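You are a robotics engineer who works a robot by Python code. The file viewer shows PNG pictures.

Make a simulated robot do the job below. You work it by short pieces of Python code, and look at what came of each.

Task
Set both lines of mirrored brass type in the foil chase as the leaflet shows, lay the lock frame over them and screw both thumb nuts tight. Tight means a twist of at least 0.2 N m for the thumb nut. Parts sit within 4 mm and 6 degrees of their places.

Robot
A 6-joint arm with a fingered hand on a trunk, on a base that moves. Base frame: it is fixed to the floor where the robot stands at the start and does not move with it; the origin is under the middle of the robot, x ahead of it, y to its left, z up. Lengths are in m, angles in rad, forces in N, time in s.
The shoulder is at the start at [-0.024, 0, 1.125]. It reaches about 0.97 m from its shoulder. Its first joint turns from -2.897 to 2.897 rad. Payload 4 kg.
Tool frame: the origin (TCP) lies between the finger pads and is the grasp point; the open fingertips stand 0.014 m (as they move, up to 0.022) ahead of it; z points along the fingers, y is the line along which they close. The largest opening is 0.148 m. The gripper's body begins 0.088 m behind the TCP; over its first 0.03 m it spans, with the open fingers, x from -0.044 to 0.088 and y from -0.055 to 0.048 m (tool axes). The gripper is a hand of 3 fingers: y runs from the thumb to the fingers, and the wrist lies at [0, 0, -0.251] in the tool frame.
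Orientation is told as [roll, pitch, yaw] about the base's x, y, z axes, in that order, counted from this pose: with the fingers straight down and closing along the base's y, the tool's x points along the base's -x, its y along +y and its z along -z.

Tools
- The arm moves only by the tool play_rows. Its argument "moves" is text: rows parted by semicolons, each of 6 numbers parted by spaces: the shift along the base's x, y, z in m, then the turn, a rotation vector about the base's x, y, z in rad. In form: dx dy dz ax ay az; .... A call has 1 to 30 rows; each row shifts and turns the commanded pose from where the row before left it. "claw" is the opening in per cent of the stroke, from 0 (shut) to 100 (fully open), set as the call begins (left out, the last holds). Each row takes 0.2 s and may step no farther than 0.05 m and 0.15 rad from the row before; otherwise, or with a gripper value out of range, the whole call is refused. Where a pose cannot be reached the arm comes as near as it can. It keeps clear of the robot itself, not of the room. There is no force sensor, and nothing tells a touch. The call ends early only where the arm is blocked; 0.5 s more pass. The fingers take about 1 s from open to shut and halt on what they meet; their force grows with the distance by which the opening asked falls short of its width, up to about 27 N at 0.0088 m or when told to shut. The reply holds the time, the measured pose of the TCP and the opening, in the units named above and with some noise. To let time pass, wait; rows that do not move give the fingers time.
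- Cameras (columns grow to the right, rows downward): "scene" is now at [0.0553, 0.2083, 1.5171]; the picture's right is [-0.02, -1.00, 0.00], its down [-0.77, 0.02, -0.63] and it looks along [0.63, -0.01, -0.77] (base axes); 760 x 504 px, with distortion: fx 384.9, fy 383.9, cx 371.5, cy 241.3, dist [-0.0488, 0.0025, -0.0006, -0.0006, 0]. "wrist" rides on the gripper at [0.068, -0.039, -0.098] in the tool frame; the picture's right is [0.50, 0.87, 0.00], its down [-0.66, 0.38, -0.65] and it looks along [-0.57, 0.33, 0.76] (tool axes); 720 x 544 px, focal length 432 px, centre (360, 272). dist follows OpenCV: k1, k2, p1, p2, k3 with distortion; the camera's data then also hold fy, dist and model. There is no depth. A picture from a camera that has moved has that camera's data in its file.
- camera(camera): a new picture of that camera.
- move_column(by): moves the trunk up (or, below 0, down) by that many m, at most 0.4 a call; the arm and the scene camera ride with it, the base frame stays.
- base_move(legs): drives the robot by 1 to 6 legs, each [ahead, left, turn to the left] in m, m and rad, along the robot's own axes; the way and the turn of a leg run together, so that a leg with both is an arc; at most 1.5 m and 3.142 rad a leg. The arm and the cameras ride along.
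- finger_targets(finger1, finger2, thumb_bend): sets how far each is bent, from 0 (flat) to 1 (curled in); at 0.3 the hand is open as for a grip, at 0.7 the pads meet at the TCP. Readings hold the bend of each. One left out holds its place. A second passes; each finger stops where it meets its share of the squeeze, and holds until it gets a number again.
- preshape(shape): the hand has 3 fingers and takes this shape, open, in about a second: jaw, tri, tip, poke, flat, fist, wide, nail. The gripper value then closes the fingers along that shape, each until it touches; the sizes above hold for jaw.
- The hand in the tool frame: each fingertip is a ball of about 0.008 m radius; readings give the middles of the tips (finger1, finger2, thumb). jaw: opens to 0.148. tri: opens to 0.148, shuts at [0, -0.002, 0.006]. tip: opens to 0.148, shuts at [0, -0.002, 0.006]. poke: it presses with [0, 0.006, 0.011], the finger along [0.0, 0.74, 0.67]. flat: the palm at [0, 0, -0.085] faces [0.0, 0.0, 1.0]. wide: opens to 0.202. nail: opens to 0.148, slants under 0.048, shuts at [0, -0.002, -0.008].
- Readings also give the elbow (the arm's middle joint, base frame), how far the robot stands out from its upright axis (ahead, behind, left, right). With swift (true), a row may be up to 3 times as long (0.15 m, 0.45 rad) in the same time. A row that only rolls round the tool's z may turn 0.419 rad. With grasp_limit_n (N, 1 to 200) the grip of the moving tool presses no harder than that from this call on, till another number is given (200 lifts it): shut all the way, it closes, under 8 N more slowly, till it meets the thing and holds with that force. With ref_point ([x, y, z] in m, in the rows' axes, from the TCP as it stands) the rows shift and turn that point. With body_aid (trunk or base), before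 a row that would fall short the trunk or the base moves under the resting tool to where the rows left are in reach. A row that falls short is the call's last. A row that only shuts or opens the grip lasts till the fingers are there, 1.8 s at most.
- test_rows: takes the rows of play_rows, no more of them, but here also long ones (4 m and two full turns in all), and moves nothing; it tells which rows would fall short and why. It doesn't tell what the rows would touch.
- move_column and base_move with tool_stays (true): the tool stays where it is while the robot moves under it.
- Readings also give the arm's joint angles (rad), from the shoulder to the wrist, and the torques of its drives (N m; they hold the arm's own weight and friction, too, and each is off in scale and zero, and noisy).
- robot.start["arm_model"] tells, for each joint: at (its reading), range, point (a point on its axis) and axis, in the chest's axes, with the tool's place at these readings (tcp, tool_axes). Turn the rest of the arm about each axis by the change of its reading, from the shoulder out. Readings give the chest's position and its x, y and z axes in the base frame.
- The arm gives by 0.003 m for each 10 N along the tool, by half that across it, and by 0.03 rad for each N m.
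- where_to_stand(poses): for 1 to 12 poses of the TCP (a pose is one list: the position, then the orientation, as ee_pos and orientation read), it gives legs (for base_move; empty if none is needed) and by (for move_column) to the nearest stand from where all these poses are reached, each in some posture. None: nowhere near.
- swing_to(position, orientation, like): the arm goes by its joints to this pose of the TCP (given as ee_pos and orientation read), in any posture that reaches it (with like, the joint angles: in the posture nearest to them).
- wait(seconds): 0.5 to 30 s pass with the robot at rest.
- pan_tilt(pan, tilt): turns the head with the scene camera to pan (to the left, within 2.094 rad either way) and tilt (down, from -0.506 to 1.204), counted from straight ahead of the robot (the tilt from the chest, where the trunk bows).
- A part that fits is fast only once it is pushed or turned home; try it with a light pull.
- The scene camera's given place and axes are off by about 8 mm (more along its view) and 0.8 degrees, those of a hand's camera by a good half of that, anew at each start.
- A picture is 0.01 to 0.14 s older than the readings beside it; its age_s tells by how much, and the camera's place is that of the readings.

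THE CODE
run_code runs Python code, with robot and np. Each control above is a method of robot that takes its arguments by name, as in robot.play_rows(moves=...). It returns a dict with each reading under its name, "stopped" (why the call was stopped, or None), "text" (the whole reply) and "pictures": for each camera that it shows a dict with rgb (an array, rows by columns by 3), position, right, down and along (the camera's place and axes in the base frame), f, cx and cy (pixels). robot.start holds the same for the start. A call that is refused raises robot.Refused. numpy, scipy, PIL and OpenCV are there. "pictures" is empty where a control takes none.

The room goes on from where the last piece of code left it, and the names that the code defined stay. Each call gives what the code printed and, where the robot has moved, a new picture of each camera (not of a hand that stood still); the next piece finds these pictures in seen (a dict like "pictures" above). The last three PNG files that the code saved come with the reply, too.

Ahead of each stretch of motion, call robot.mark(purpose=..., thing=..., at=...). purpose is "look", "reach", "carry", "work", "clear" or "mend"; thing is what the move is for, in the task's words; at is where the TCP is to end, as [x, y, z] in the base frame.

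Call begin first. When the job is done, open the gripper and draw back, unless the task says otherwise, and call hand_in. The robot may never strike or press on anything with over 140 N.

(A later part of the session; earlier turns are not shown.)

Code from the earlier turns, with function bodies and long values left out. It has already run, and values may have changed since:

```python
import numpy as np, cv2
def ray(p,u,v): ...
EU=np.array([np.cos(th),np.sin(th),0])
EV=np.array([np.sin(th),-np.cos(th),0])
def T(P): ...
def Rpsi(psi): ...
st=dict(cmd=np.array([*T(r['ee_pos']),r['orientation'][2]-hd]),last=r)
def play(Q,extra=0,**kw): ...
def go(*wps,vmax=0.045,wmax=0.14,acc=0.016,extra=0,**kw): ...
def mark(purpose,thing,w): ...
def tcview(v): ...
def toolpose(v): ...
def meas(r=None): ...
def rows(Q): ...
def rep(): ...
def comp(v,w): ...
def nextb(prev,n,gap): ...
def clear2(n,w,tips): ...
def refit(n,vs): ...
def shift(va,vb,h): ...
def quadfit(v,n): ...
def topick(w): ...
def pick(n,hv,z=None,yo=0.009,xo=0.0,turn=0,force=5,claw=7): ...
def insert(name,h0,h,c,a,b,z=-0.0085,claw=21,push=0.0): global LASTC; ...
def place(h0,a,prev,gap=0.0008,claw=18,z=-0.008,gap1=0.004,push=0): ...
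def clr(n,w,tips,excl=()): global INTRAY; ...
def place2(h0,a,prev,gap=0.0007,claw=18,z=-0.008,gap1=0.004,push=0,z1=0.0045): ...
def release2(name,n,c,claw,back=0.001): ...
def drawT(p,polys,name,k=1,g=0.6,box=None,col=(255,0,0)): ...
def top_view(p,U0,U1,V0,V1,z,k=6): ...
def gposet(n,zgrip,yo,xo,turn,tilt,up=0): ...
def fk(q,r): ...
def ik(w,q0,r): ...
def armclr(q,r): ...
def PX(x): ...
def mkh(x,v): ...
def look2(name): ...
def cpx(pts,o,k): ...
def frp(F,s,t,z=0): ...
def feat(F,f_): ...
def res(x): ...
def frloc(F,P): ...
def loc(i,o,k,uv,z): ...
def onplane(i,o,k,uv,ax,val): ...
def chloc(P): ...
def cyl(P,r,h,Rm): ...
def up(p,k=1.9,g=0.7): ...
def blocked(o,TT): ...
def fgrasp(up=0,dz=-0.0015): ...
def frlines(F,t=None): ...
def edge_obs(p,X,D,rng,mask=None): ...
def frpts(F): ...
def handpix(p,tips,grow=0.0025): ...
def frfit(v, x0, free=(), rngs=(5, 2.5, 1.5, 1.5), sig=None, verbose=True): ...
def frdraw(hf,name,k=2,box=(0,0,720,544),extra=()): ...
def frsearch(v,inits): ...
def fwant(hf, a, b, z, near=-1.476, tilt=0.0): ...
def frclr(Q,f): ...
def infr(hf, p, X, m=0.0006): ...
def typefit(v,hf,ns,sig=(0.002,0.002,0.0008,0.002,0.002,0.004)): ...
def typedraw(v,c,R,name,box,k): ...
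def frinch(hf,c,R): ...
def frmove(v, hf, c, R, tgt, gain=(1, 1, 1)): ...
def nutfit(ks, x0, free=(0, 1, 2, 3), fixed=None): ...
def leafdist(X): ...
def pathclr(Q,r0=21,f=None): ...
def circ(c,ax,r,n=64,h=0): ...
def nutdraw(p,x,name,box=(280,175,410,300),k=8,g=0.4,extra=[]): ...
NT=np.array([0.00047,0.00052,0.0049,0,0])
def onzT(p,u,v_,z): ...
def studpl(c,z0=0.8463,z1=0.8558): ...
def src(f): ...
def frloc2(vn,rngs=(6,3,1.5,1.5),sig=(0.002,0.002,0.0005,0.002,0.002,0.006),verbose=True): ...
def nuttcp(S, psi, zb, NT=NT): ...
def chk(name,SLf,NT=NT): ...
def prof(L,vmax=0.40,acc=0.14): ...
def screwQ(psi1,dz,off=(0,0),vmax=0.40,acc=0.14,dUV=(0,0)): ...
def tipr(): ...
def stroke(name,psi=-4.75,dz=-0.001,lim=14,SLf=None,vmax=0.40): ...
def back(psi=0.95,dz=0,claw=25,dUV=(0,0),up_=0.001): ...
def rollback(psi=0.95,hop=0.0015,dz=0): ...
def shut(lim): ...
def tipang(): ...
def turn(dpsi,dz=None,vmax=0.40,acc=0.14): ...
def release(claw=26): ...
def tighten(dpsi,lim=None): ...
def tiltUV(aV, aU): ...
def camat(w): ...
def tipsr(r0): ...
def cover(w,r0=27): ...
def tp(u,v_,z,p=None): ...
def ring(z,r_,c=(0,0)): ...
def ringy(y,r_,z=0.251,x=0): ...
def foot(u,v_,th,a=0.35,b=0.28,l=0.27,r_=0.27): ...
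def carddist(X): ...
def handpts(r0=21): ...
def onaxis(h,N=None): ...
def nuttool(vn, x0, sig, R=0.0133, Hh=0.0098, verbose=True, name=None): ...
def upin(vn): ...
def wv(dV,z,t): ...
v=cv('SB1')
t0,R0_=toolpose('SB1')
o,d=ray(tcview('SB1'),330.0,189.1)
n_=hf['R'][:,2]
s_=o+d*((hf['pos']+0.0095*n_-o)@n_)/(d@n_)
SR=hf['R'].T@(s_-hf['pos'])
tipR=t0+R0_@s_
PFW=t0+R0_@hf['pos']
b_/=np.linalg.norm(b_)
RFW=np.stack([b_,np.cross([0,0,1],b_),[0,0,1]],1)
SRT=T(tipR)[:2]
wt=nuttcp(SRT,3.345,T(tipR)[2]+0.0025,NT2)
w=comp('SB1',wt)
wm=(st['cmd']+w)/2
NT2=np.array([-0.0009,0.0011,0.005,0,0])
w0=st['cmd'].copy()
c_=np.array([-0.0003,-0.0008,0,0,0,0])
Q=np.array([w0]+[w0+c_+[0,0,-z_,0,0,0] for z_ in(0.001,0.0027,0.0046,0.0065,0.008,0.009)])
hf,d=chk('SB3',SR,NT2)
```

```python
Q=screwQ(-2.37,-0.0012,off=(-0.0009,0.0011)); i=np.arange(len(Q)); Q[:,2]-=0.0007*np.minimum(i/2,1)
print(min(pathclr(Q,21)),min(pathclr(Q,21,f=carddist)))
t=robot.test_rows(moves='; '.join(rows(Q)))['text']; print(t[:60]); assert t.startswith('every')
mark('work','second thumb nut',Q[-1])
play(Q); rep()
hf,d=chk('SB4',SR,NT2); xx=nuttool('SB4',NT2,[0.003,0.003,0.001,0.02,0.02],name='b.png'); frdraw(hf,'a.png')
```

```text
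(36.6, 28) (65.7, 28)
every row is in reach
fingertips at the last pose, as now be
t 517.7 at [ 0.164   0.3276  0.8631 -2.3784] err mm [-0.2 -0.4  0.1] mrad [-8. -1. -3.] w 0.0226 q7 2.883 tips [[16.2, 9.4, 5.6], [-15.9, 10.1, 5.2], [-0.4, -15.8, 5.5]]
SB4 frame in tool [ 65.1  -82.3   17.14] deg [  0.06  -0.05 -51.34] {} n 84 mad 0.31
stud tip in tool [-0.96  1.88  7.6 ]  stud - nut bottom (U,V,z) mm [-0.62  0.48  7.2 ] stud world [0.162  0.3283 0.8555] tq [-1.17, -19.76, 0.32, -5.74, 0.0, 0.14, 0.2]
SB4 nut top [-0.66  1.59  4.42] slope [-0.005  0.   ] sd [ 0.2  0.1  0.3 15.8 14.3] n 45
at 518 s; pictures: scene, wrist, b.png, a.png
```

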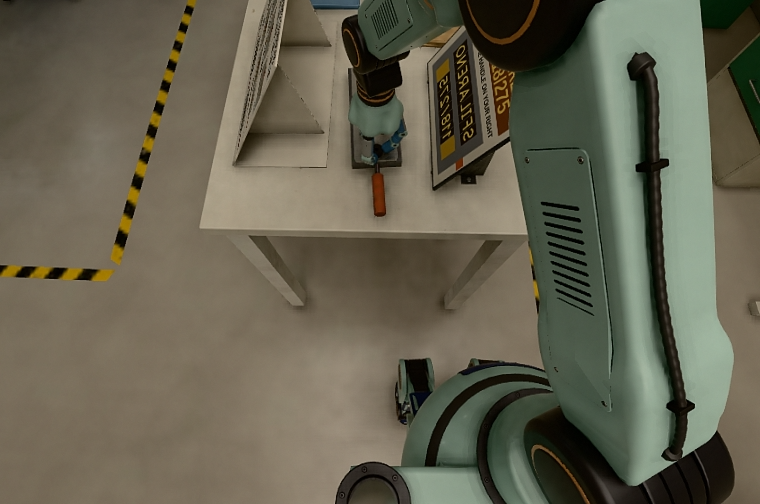

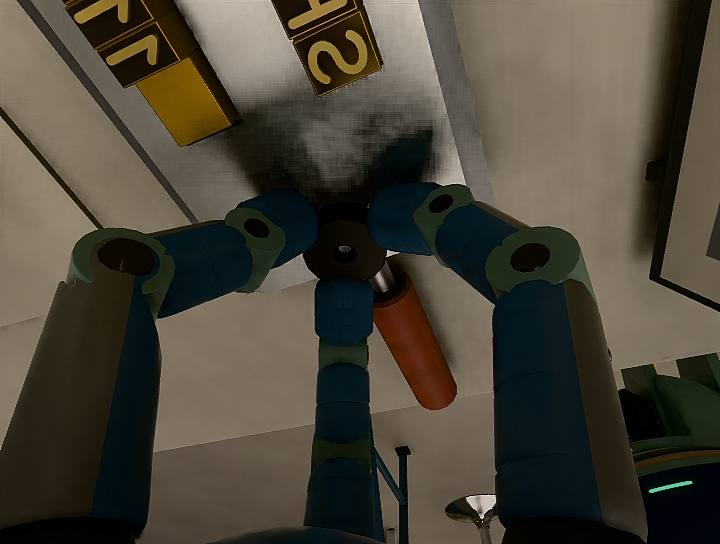

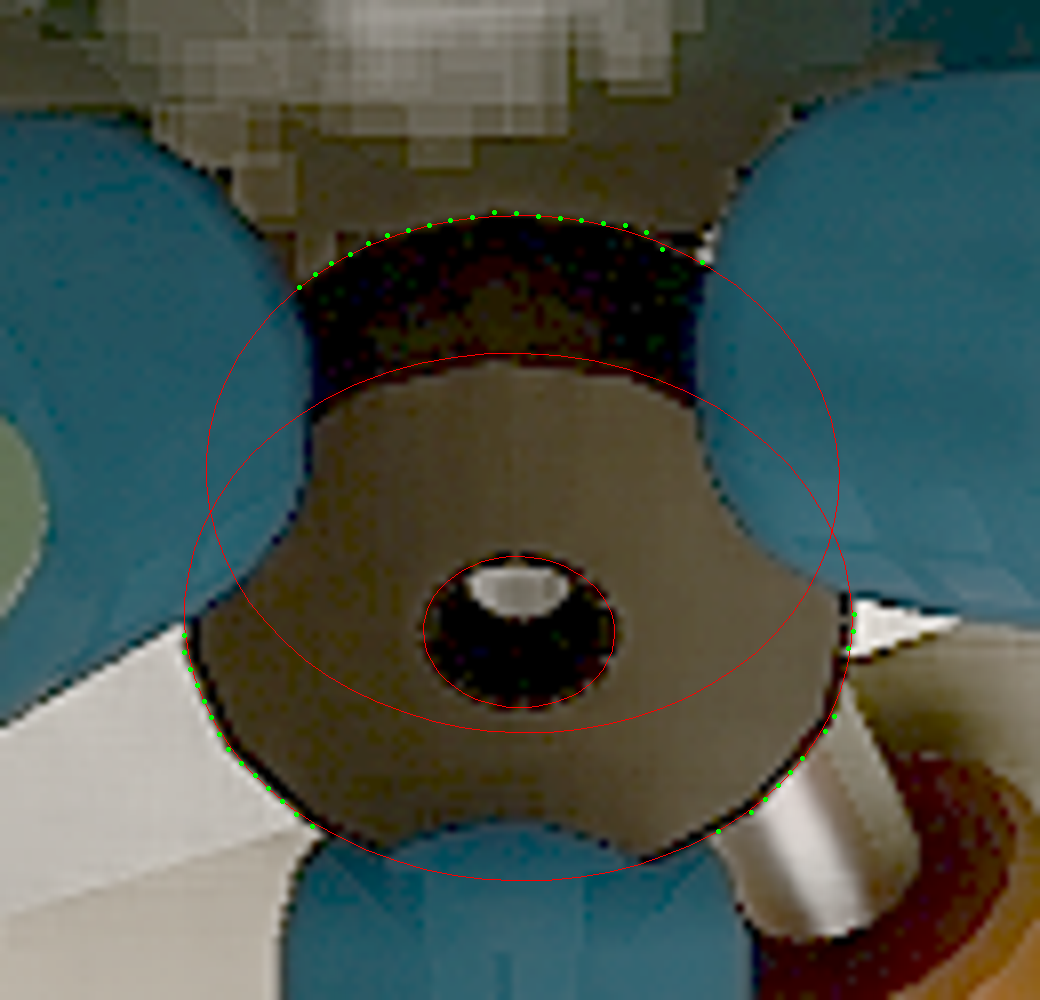

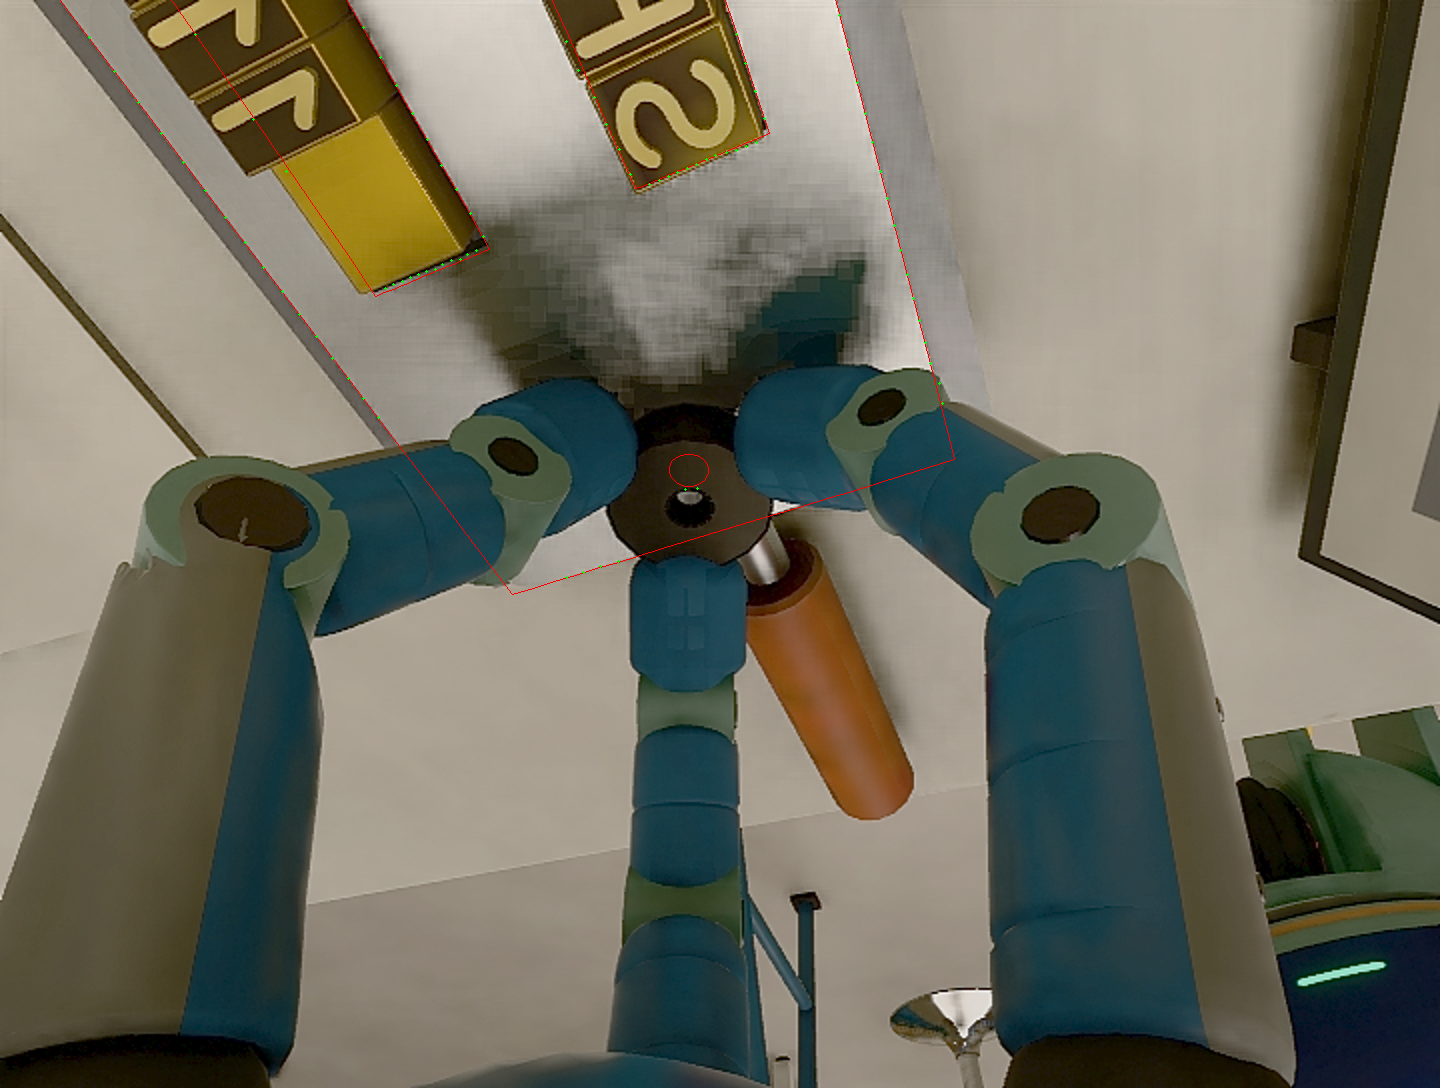

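```python
def rollback2(psi,dz=0,dUV=(0,0),hop=0.001):
    Q=screwQ(psi,dz,off=(0.0005,0.0005),vmax=0.415,acc=0.2,dUV=dUV); n=len(Q); i=np.arange(n); Q[:,2]+=hop*np.minimum(1,np.minimum(i/1.5,(n-1-i)/3)); play(Q); rep()
def shut(lim):
    for k in range(2):
        r=robot.play_rows(moves='0 0 0 0 0 0',claw=0,grasp_limit_n=lim); st['last']=r; print('shut',np.round(tipr(),1),r['width'],r['clock'],r['joint torques'])
        if tipr().mean()<19.6: break
def cycle(nm,dzb,dzs,lim=9,dUV=(0,0),psi=-2.37):
    release(); rollback2(3.35,dzb,dUV)
    hf,d=chk(nm+'o',SR,NT2); s=hf['pos']+hf['R']@SR
    xx=nuttool(nm+'o',np.r_[s[:2],0.0045,upin(nm+'o')],[0.002,0.002,0.003,0.002,0.002],name='a.png')
    if np.hypot(s[0]-0.0004,s[1]-0.0003)>0.002: raise RuntimeError('off centre')
    shut(lim); Q=screwQ(psi,dzs,off=(0.0005,0.0005)); mark('work','second thumb nut',Q[-1]); play(Q); rep()
    hf,d=chk(nm,SR,NT2); nutdraw(tcview(nm),NT,'b.png'); return hf
dd=Rpsi(st['cmd'][3])@np.array([-0.0014,0.0006,0])
hf=cycle('SB5',0,-0.0008,dUV=(dd@EU,dd@EV))
```

```text
open [27.  27.1 26.7] 518.7
t 522.3 at [0.1629 0.3282 0.8629 3.3518] err mm [-0.3  0.7 -0.1] mrad [ 2. -5. -0.] w 0.0405 q7 -2.85 tips [[23.6, 13.2, 4.3], [-23.1, 14.1, 4.2], [0.5, -26.7, 5.5]]
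SB5o frame in tool [  12.51 -105.59   16.33] deg [  0.25  -0.07 -83.17] {} n 83 mad 0.14
stud tip in tool [0.8  0.79 7.02]  stud - nut bottom (U,V,z) mm [0.68 1.57 7.78] stud world [0.1623 0.3292 0.8559] tq [-0.49, -20.98, 0.24, -6.41, -0.16, 0.1, 0.09]
SB5o nut top [0.61 0.93 3.86] slope [-0.004 -0.003] sd [0.1 0.1 0.2 2.  2. ] n 86
shut [20.5 17.6 19.4] 0.0227 523.6 [-0.15, -21.02, 0.38, -6.36, -0.17, 0.08, 0.06]
t 527.4 at [ 0.1612  0.3273  0.8629 -2.3714] err mm [-1.6 -0.1  0.7] mrad [-1. -5. -2.] w 0.0213 q7 2.882 tips [[16.9, 9.8, 6.5], [-14.3, 9.6, 6.2], [-0.3, -17.2, 4.6]]
SB5 frame in tool [ 67.58 -82.88  15.63] deg [  0.32  -0.18 -51.17] {} n 77 mad 0.14
stud tip in tool [1.32 1.13 6.1 ]  stud - nut bottom (U,V,z) mm [1.52 1.57 8.71] stud world [0.1613 0.329  0.8568] tq [-0.53, -21.27, 0.46, -6.41, -0.12, 0.14, 0.13]
at 527 s; pictures: scene, wrist, a.png, b.png
```

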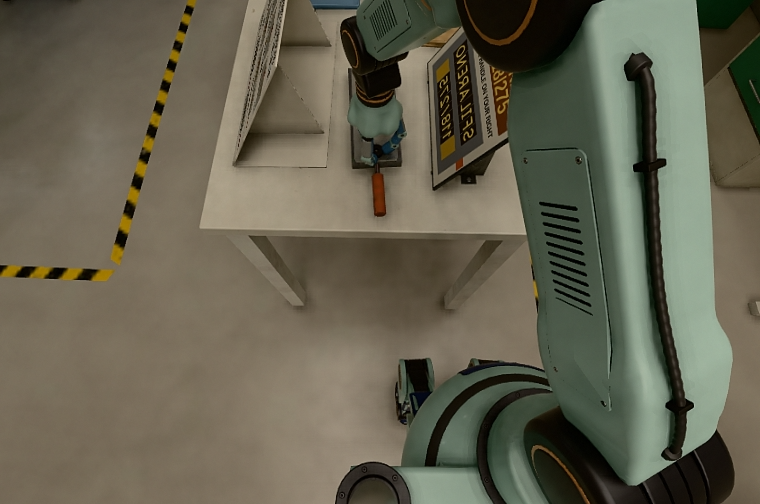

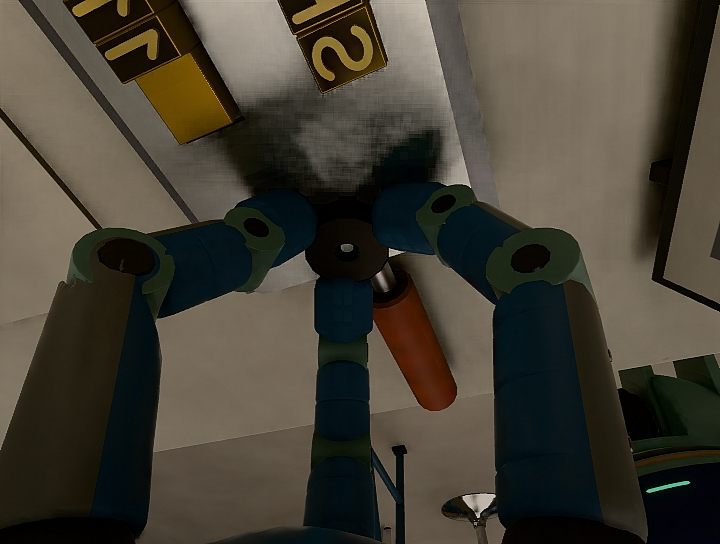

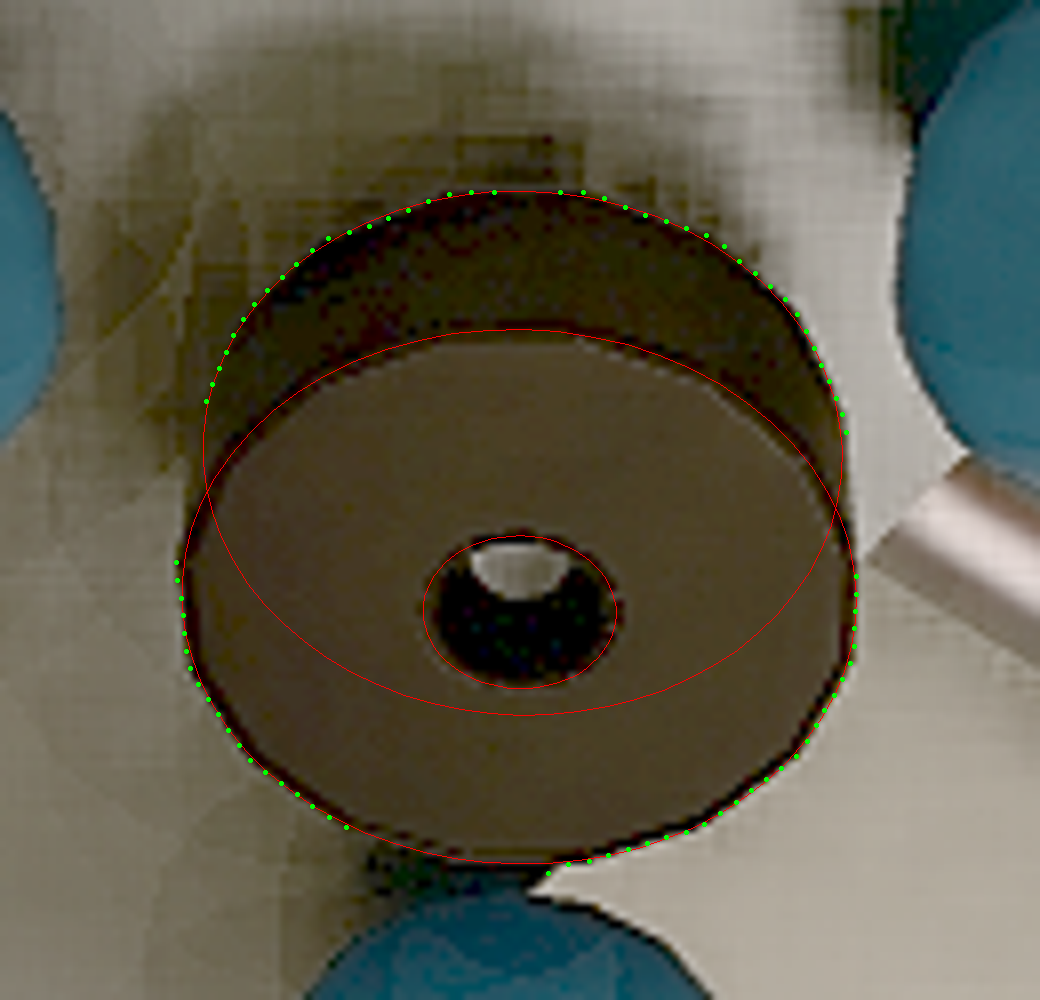

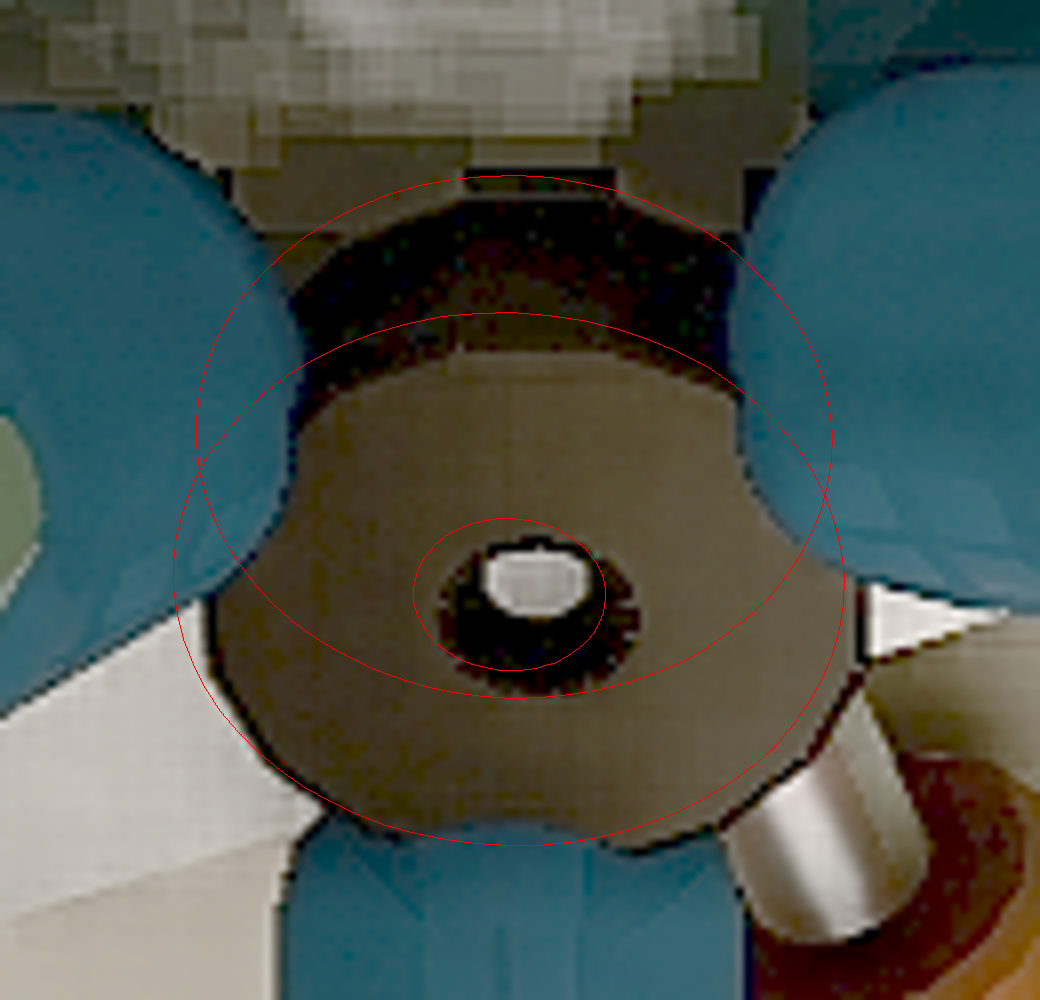

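```python
hf=cycle('SB6',0.0001,-0.0006)
```

```text
open [29.6 27.9 26.8] 528.6
t 532.2 at [0.1619 0.3255 0.8614 3.3518] err mm [-1.4 -2.1 -0.9] mrad [ 2. -8.  2.] w 0.0397 q7 -2.848 tips [[24.1, 14.4, 6.7], [-24.2, 13.9, 6.0], [-0.1, -26.8, 6.1]]
SB6o frame in tool [  13.48 -105.2    14.88] deg [  0.41   0.02 -83.06] {} n 85 mad 0.16
stud tip in tool [1.57 1.19 5.87]  stud - nut bottom (U,V,z) mm [0.47 2.38 8.95] stud world [0.161  0.3273 0.8555] tq [-0.52, -21.22, 0.81, -6.42, -0.23, 0.0, 0.13]
SB6o nut top [1.45 1.32 3.56] slope [-0.005 -0.006] sd [0.1 0.1 0.2 2.  2. ] n 87
shut [21.4 21.5 19.3] 0.0263 532.9 [-0.91, -21.62, 0.28, -6.16, -0.16, -0.04, 0.13]
shut [19.4 18.1 17.2] 0.023 533.6 [-1.01, -21.14, 0.33, -6.64, -0.23, 0.01, 0.14]
t 537.5 at [ 0.1616  0.3267  0.8606 -2.3674] err mm [-1.2 -0.7 -1.1] mrad [ 3. -3. -5.] w 0.0226 q7 2.88 tips [[16.6, 10.0, 6.3], [-15.7, 9.0, 4.9], [0.1, -17.2, 5.1]]
SB6 frame in tool [ 67.32 -81.97  15.13] deg [  0.17  -0.18 -50.78] {} n 85 mad 0.21
stud tip in tool [0.46 1.57 5.47]  stud - nut bottom (U,V,z) mm [0.59 1.25 9.34] stud world [0.1608 0.3281 0.8551] tq [-0.47, -22.47, 0.21, -7.49, -0.09, -0.14, 0.12]
at 538 s; pictures: scene, wrist, a.png, b.png
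```

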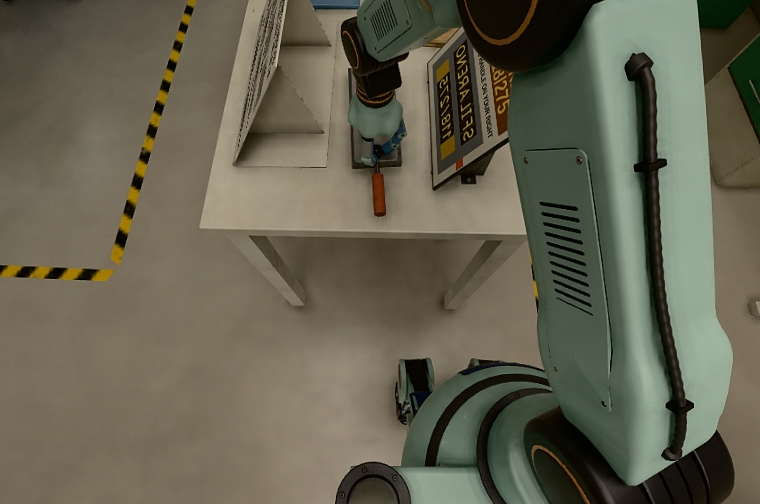

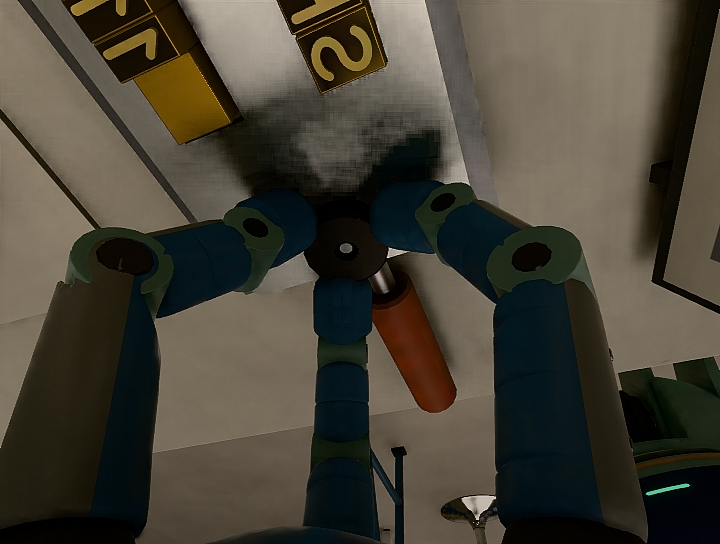

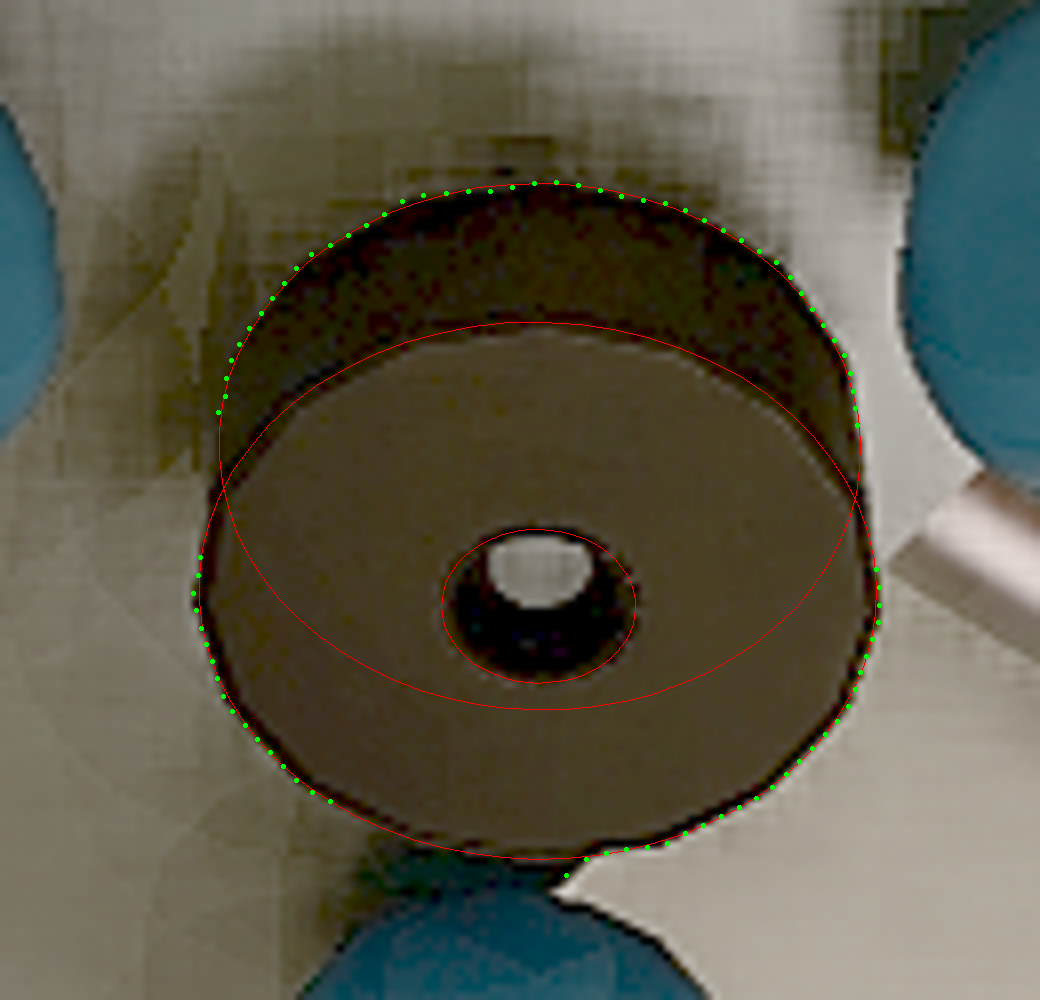

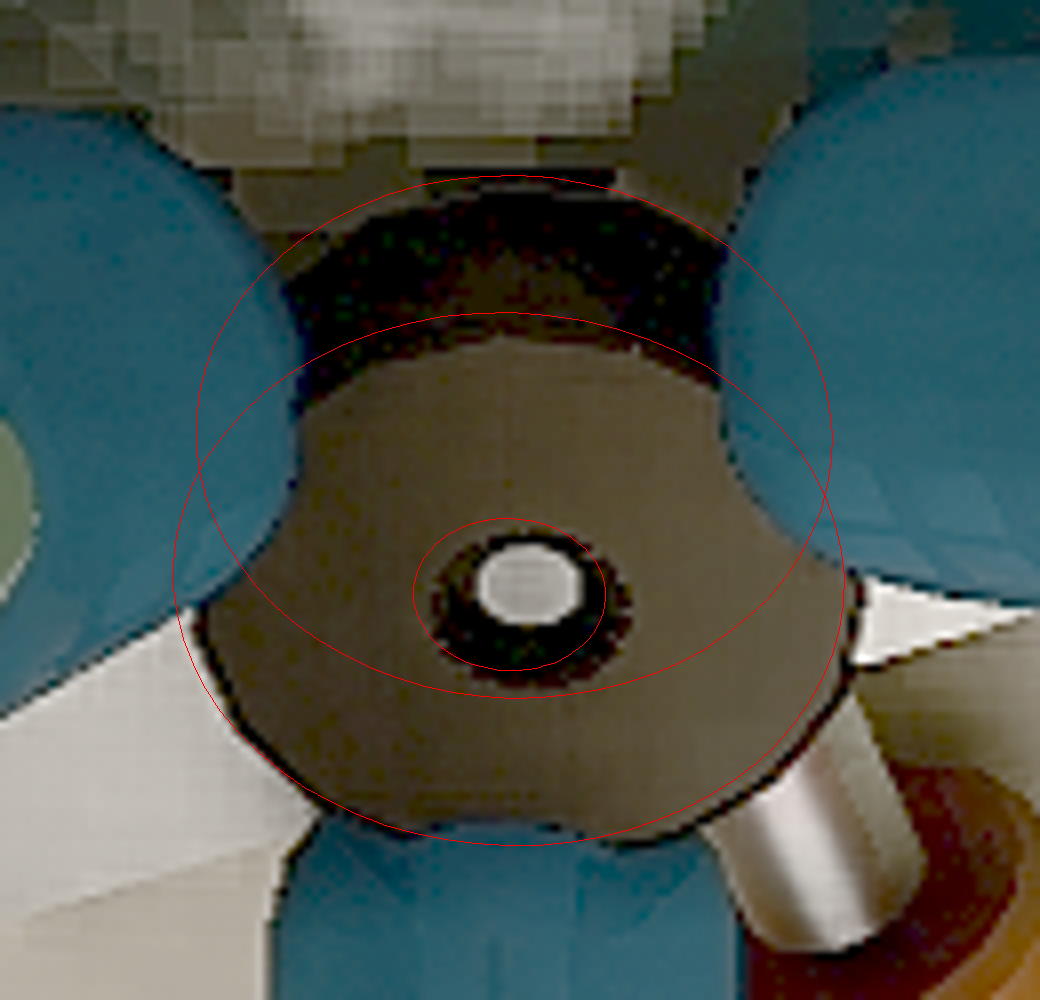

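```python
hf=cycle('SB7',0.0009,-0.0007,dUV=(-0.0005,0.0008))
```

```text
open [28.3 27.  27.5] 538.6
t 542.2 at [0.1621 0.3278 0.8624 3.3518] err mm [-0.7 -0.5 -0.2] mrad [ 2. -4. -3.] w 0.0397 q7 -2.845 tips [[23.8, 12.5, 5.6], [-23.2, 13.9, 6.0], [0.8, -27.5, 5.2]]
SB7o frame in tool [  12.34 -105.6    16.4 ] deg [  0.14  -0.23 -83.19] {} n 86 mad 0.14
stud tip in tool [0.68 0.75 6.77]  stud - nut bottom (U,V,z) mm [0.66 1.43 8.04] stud world [0.1615 0.3287 0.8556] tq [-0.35, -20.96, 0.38, -6.69, -0.13, 0.1, 0.18]
SB7o nut top [0.47 0.85 5.52] slope [-0.005  0.   ] sd [0.1 0.1 0.2 2.  2. ] n 88
shut [19.5 18.7 18.7] 0.0235 543.6 [-0.38, -21.66, 0.32, -7.26, -0.16, -0.05, 0.06]
t 547.3 at [ 0.1615  0.3275  0.8609 -2.3714] err mm [-0.9 -0.7 -1. ] mrad [-1. -3.  1.] w 0.0215 q7 2.871 tips [[16.7, 9.1, 6.3], [-16.4, 7.3, 6.1], [-0.4, -18.7, 4.6]]
SB7 frame in tool [ 67.71 -84.67  12.31] deg [  0.18   0.03 -50.86] {} n 83 mad 0.33
stud tip in tool [ 0.95 -1.02  3.  ]  stud - nut bottom (U,V,z) mm [ 2.83 -0.17 11.8 ] stud world [0.1628 0.3275 0.8579] tq [-1.81, -24.01, 0.4, -8.83, 0.09, -0.88, 0.09]
at 547 s; pictures: scene, wrist, a.png, b.png
```

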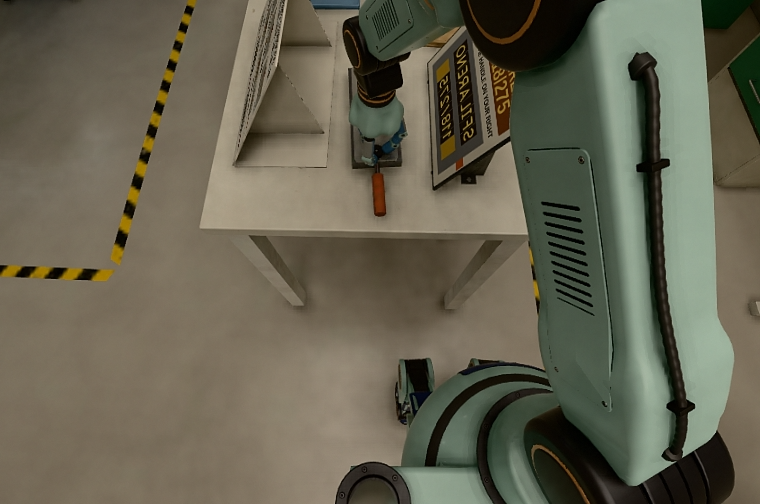

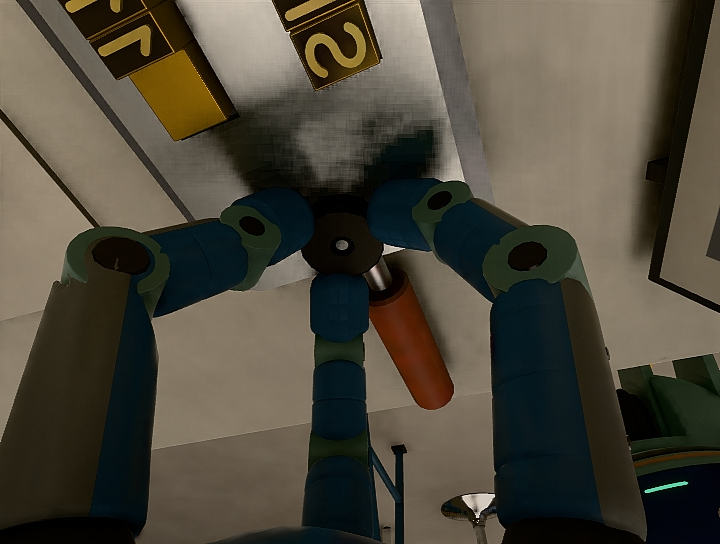

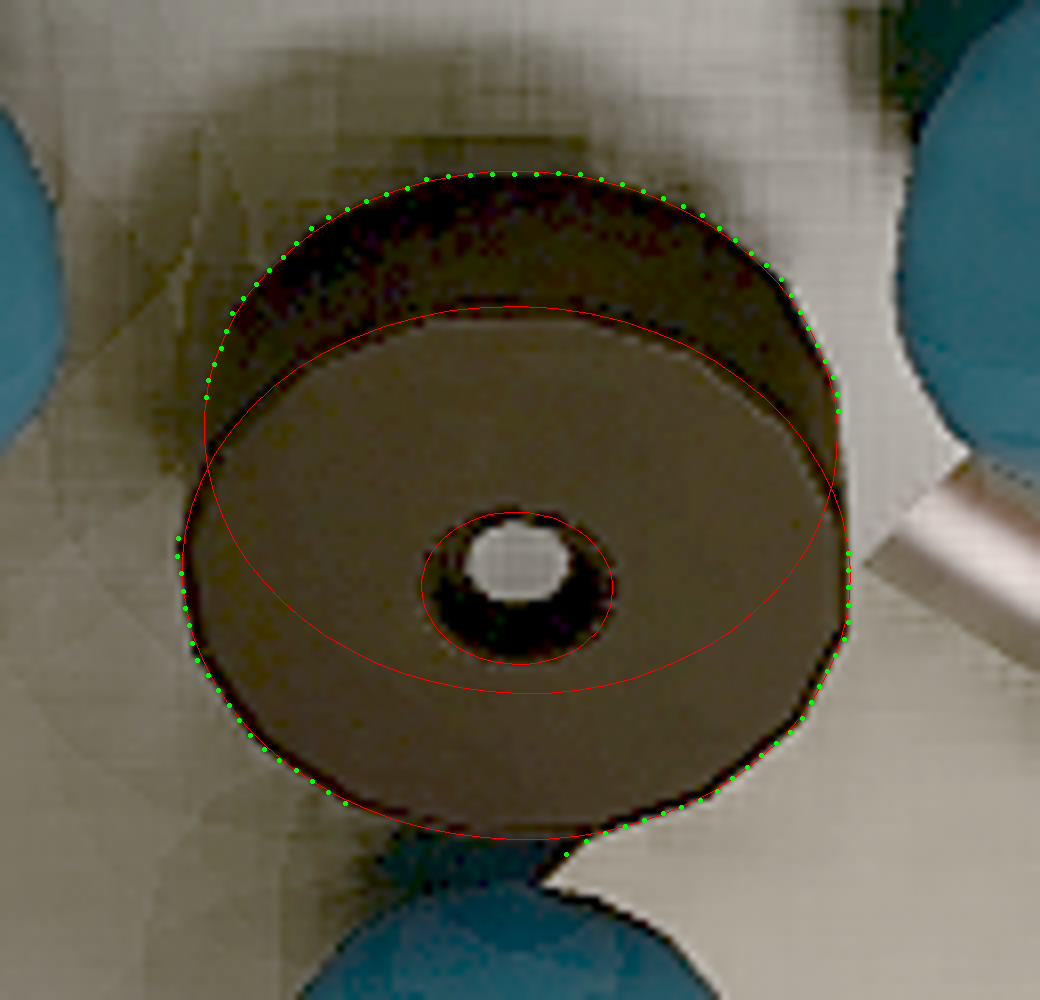

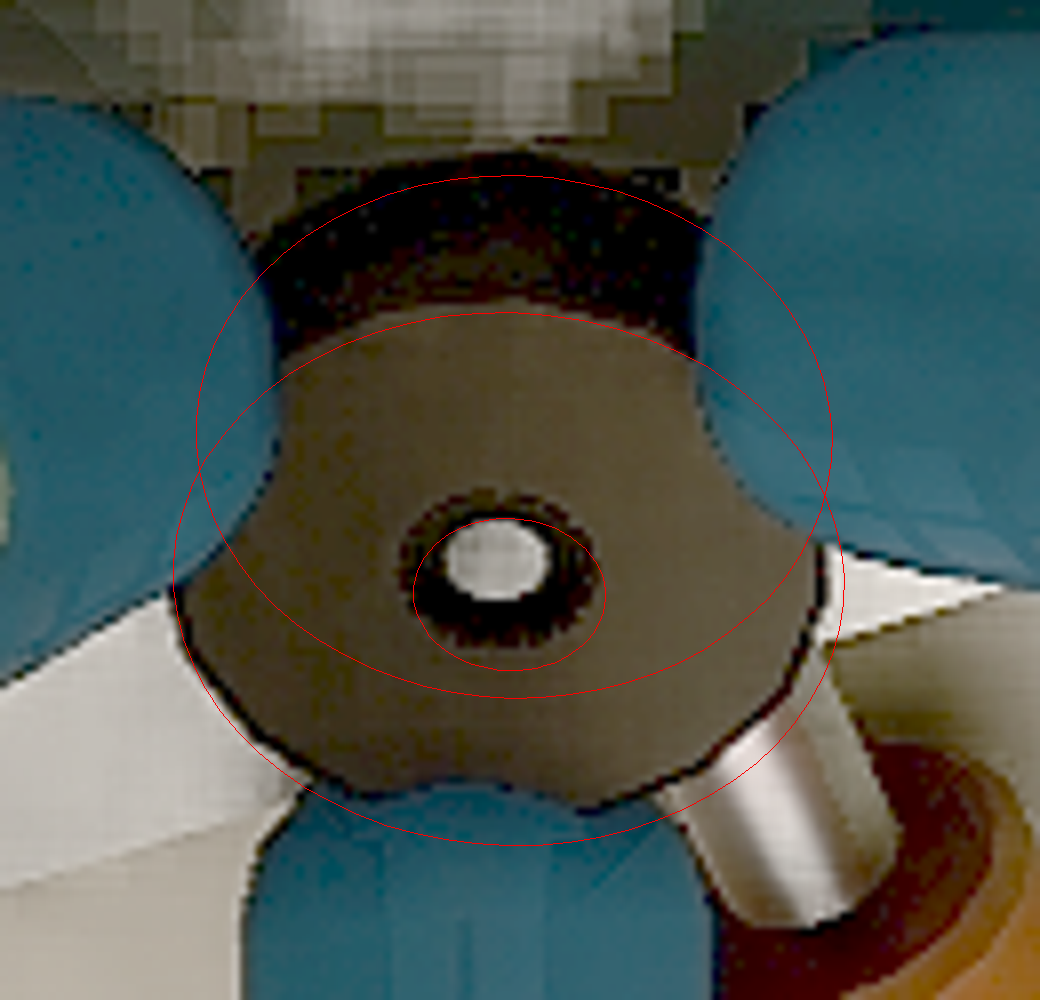

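```python
release(); rollback2(3.35,0.0)
hf,d=chk('SB8o',SR,NT2); s=hf['pos']+hf['R']@SR
xx=nuttool('SB8o',np.r_[0.0005,0.0005,0.0055,upin('SB8o')],[0.002,0.002,0.003,0.002,0.002],name='a.png')
assert np.hypot(xx[0]-0.0004,xx[1]-0.0003)<0.002 and xx[2]<0.0066
shut(18); print(tipang())
mark('work','second thumb nut',st['cmd'])
tq=turn(-2.0,acc=0.18)
while st['cmd'][3]>-2.3 and tq<0.25:
    tq=turn(max(-0.55,-2.37-st['cmd'][3]),acc=0.2)
hf,d=chk('SB8',SR,NT2); nutdraw(tcview('SB8'),NT,'b.png')
```

```text
open [27.5 27.8 27.5] 548.3
t 551.9 at [0.1626 0.3263 0.8622 3.3558] err mm [-0.1 -2.1  0.3] mrad [ 6. -5.  3.] w 0.0395 q7 -2.855 tips [[23.3, 14.6, 5.8], [-24.1, 13.9, 5.7], [0.3, -27.5, 5.2]]
SB8o frame in tool [  12.83 -105.97   15.3 ] deg [  0.24   0.09 -82.99] {} n 85 mad 0.15
stud tip in tool [0.78 0.39 6.19]  stud - nut bottom (U,V,z) mm [1.09 1.46 8.61] stud world [0.1624 0.3271 0.856 ] tq [-0.68, -21.53, 0.16, -5.91, -0.05, 0.12, 0.11]
SB8o nut top [0.7  0.42 5.71] slope [-0.002 -0.005] sd [0.1 0.1 0.2 2.  2. ] n 86
shut [22.4 18.4 19.2] 0.0189 552.8 [-0.08, -21.08, 0.35, -6.24, -0.21, 0.19, 0.06]
shut [19.8 17.7 17.5] 0.0213 554.2 [-0.78, -24.12, 0.58, -7.73, -0.09, 0.02, 0.1]
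-1.3578846256725567
psi 1.35 lag -0.004 tq [-1.82, -25.23, 0.51, -9.05, 0.18, -0.4, 0.12] windup deg 0.0 [19.8 16.9 17.5]
psi 0.80 lag 0.002 tq [-0.95, -25.55, 0.48, -8.98, -0.08, -0.34, 0.12] windup deg 2.6 [19.1 18.6 17.5]
psi 0.25 lag 0.004 tq [-0.3, -24.77, 0.37, -9.05, -0.06, -0.31, 0.21] windup deg -0.2 [18.6 17.8 17.5]
psi -0.30 lag 0.003 tq [-1.95, -24.93, 0.44, -9.08, 0.35, -0.56, 0.28] windup deg -4.5 [17.8 17.4 17.5]
SB8 frame in tool [42.02 98.69 15.95] deg [ 0.45 -0.12 67.82] {} n 108 mad 0.18
stud tip in tool [0.69 0.05 5.83]  stud - nut bottom (U,V,z) mm [-0.58 -1.85  8.96] stud world [0.1609 0.3284 0.857 ] tq [-1.95, -24.93, 0.44, -9.08, 0.35, -0.56, 0.28]
at 559 s; pictures: scene, wrist, a.png, b.png
```

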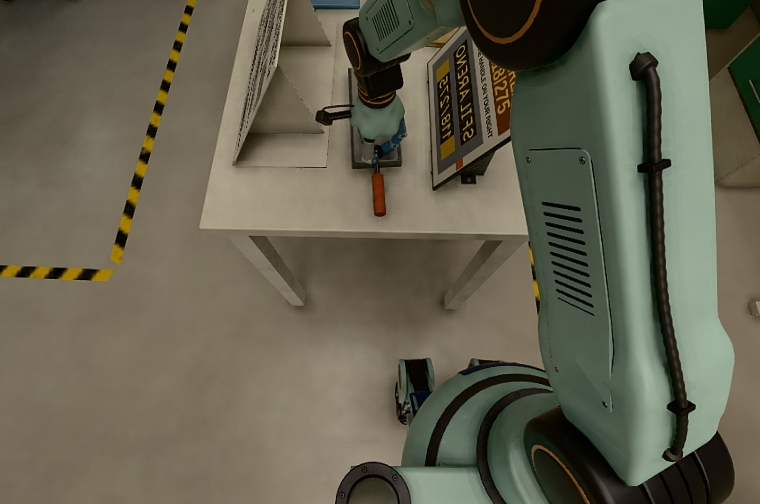

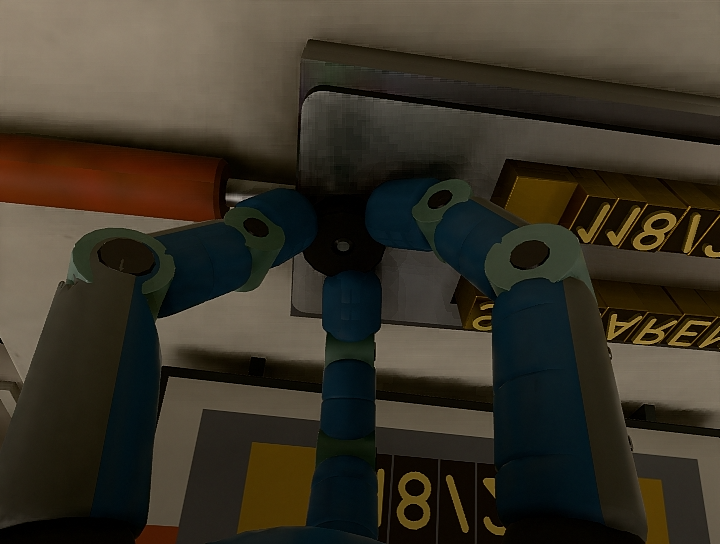

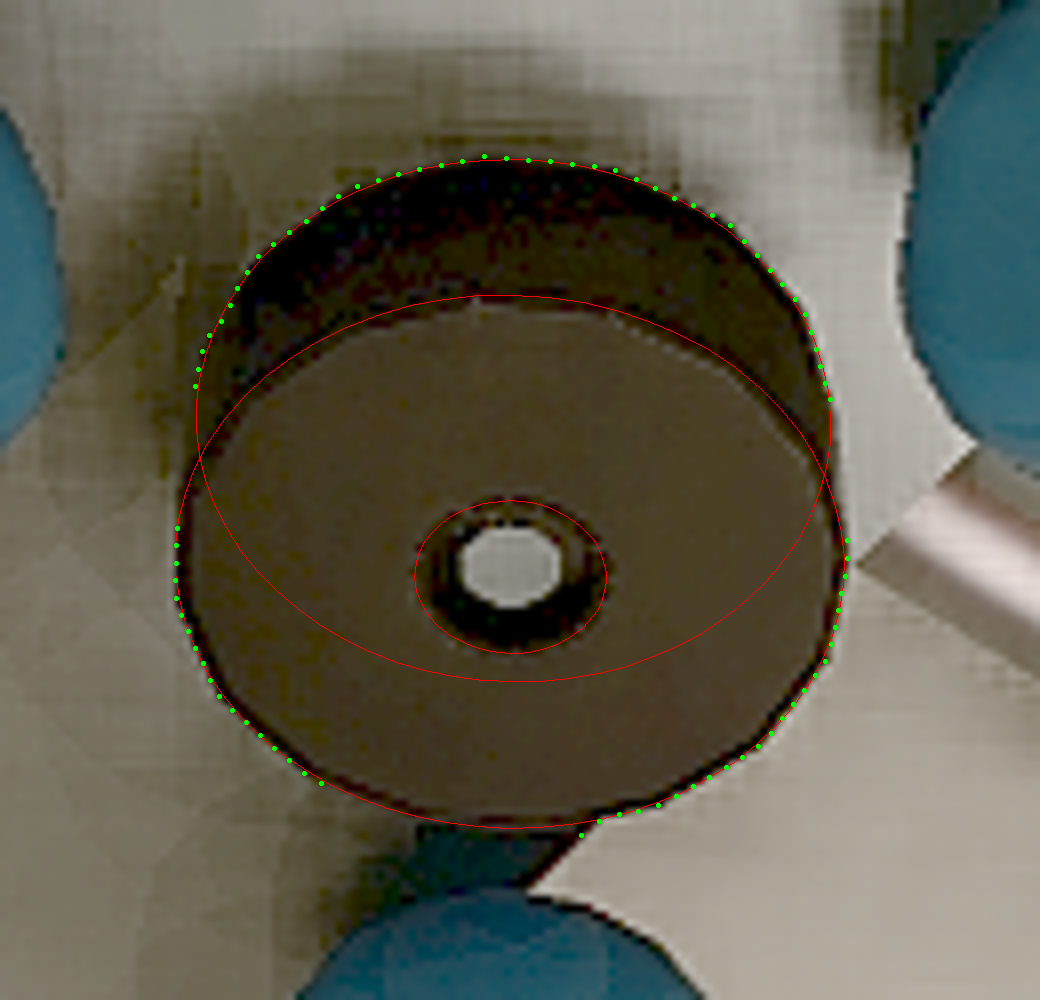

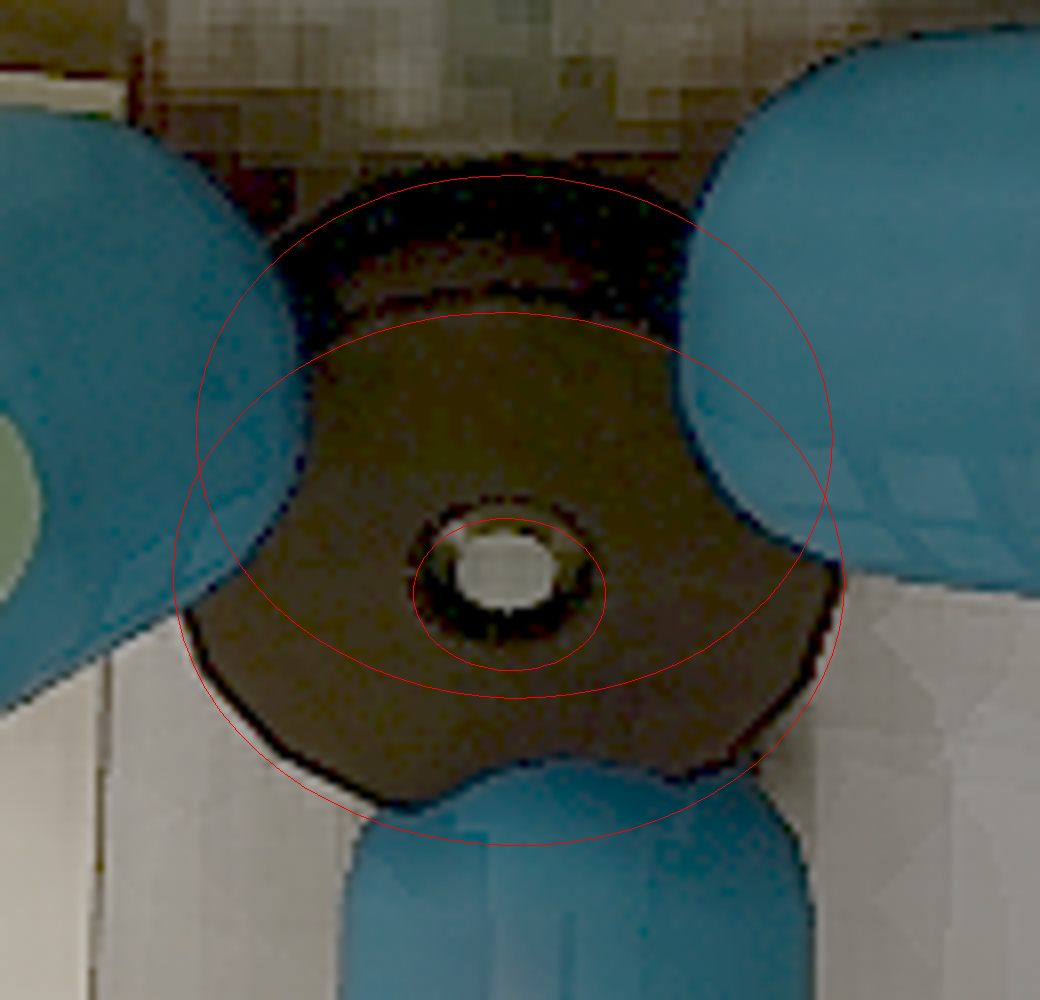

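```python
def tighten(dpsi,lim=None,dz=0):
    w=st['cmd'].copy(); d_=np.array([0,0,dz,dpsi,0,0])
    kw={} if lim is None else dict(claw=0,grasp_limit_n=lim)
    play(np.array([w,w+d_/2,w+d_]),**kw); r=st['last']
    print('psi %.2f'%st['cmd'][3],'lag %.3f'%(meas()[3]-st['cmd'][3]),'tq',r['joint torques'],'windup deg %.1f'%tipang(),np.round(tipr(),1),r['fingertips']); return r['joint torques'][6]
tq=tighten(-0.2,lim=24,dz=-0.0015)
hf,d=chk('SB9',SR,NT2); nutdraw(tcview('SB9'),NT,'b.png')
```

```text
psi -0.50 lag 0.008 tq [-2.29, -23.9, 0.37, -8.62, 0.63, -0.56, 0.37] windup deg -3.0 [17.9 17.4 17.5] [[0.0155, 0.009, 0.0049], [-0.0135, 0.0109, 0.0045], [-0.0001, -0.0175, 0.0052]]
SB9 frame in tool [60.57 88.67 15.58] deg [ 0.12 -0.24 56.55] {} n 104 mad 0.12
stud tip in tool [ 0.79 -0.02  5.59]  stud - nut bottom (U,V,z) mm [-0.22 -2.    9.21] stud world [0.1609 0.3284 0.8569] tq [-2.29, -23.9, 0.37, -8.62, 0.63, -0.56, 0.37]
at 560 s; pictures: scene, wrist, b.png
```

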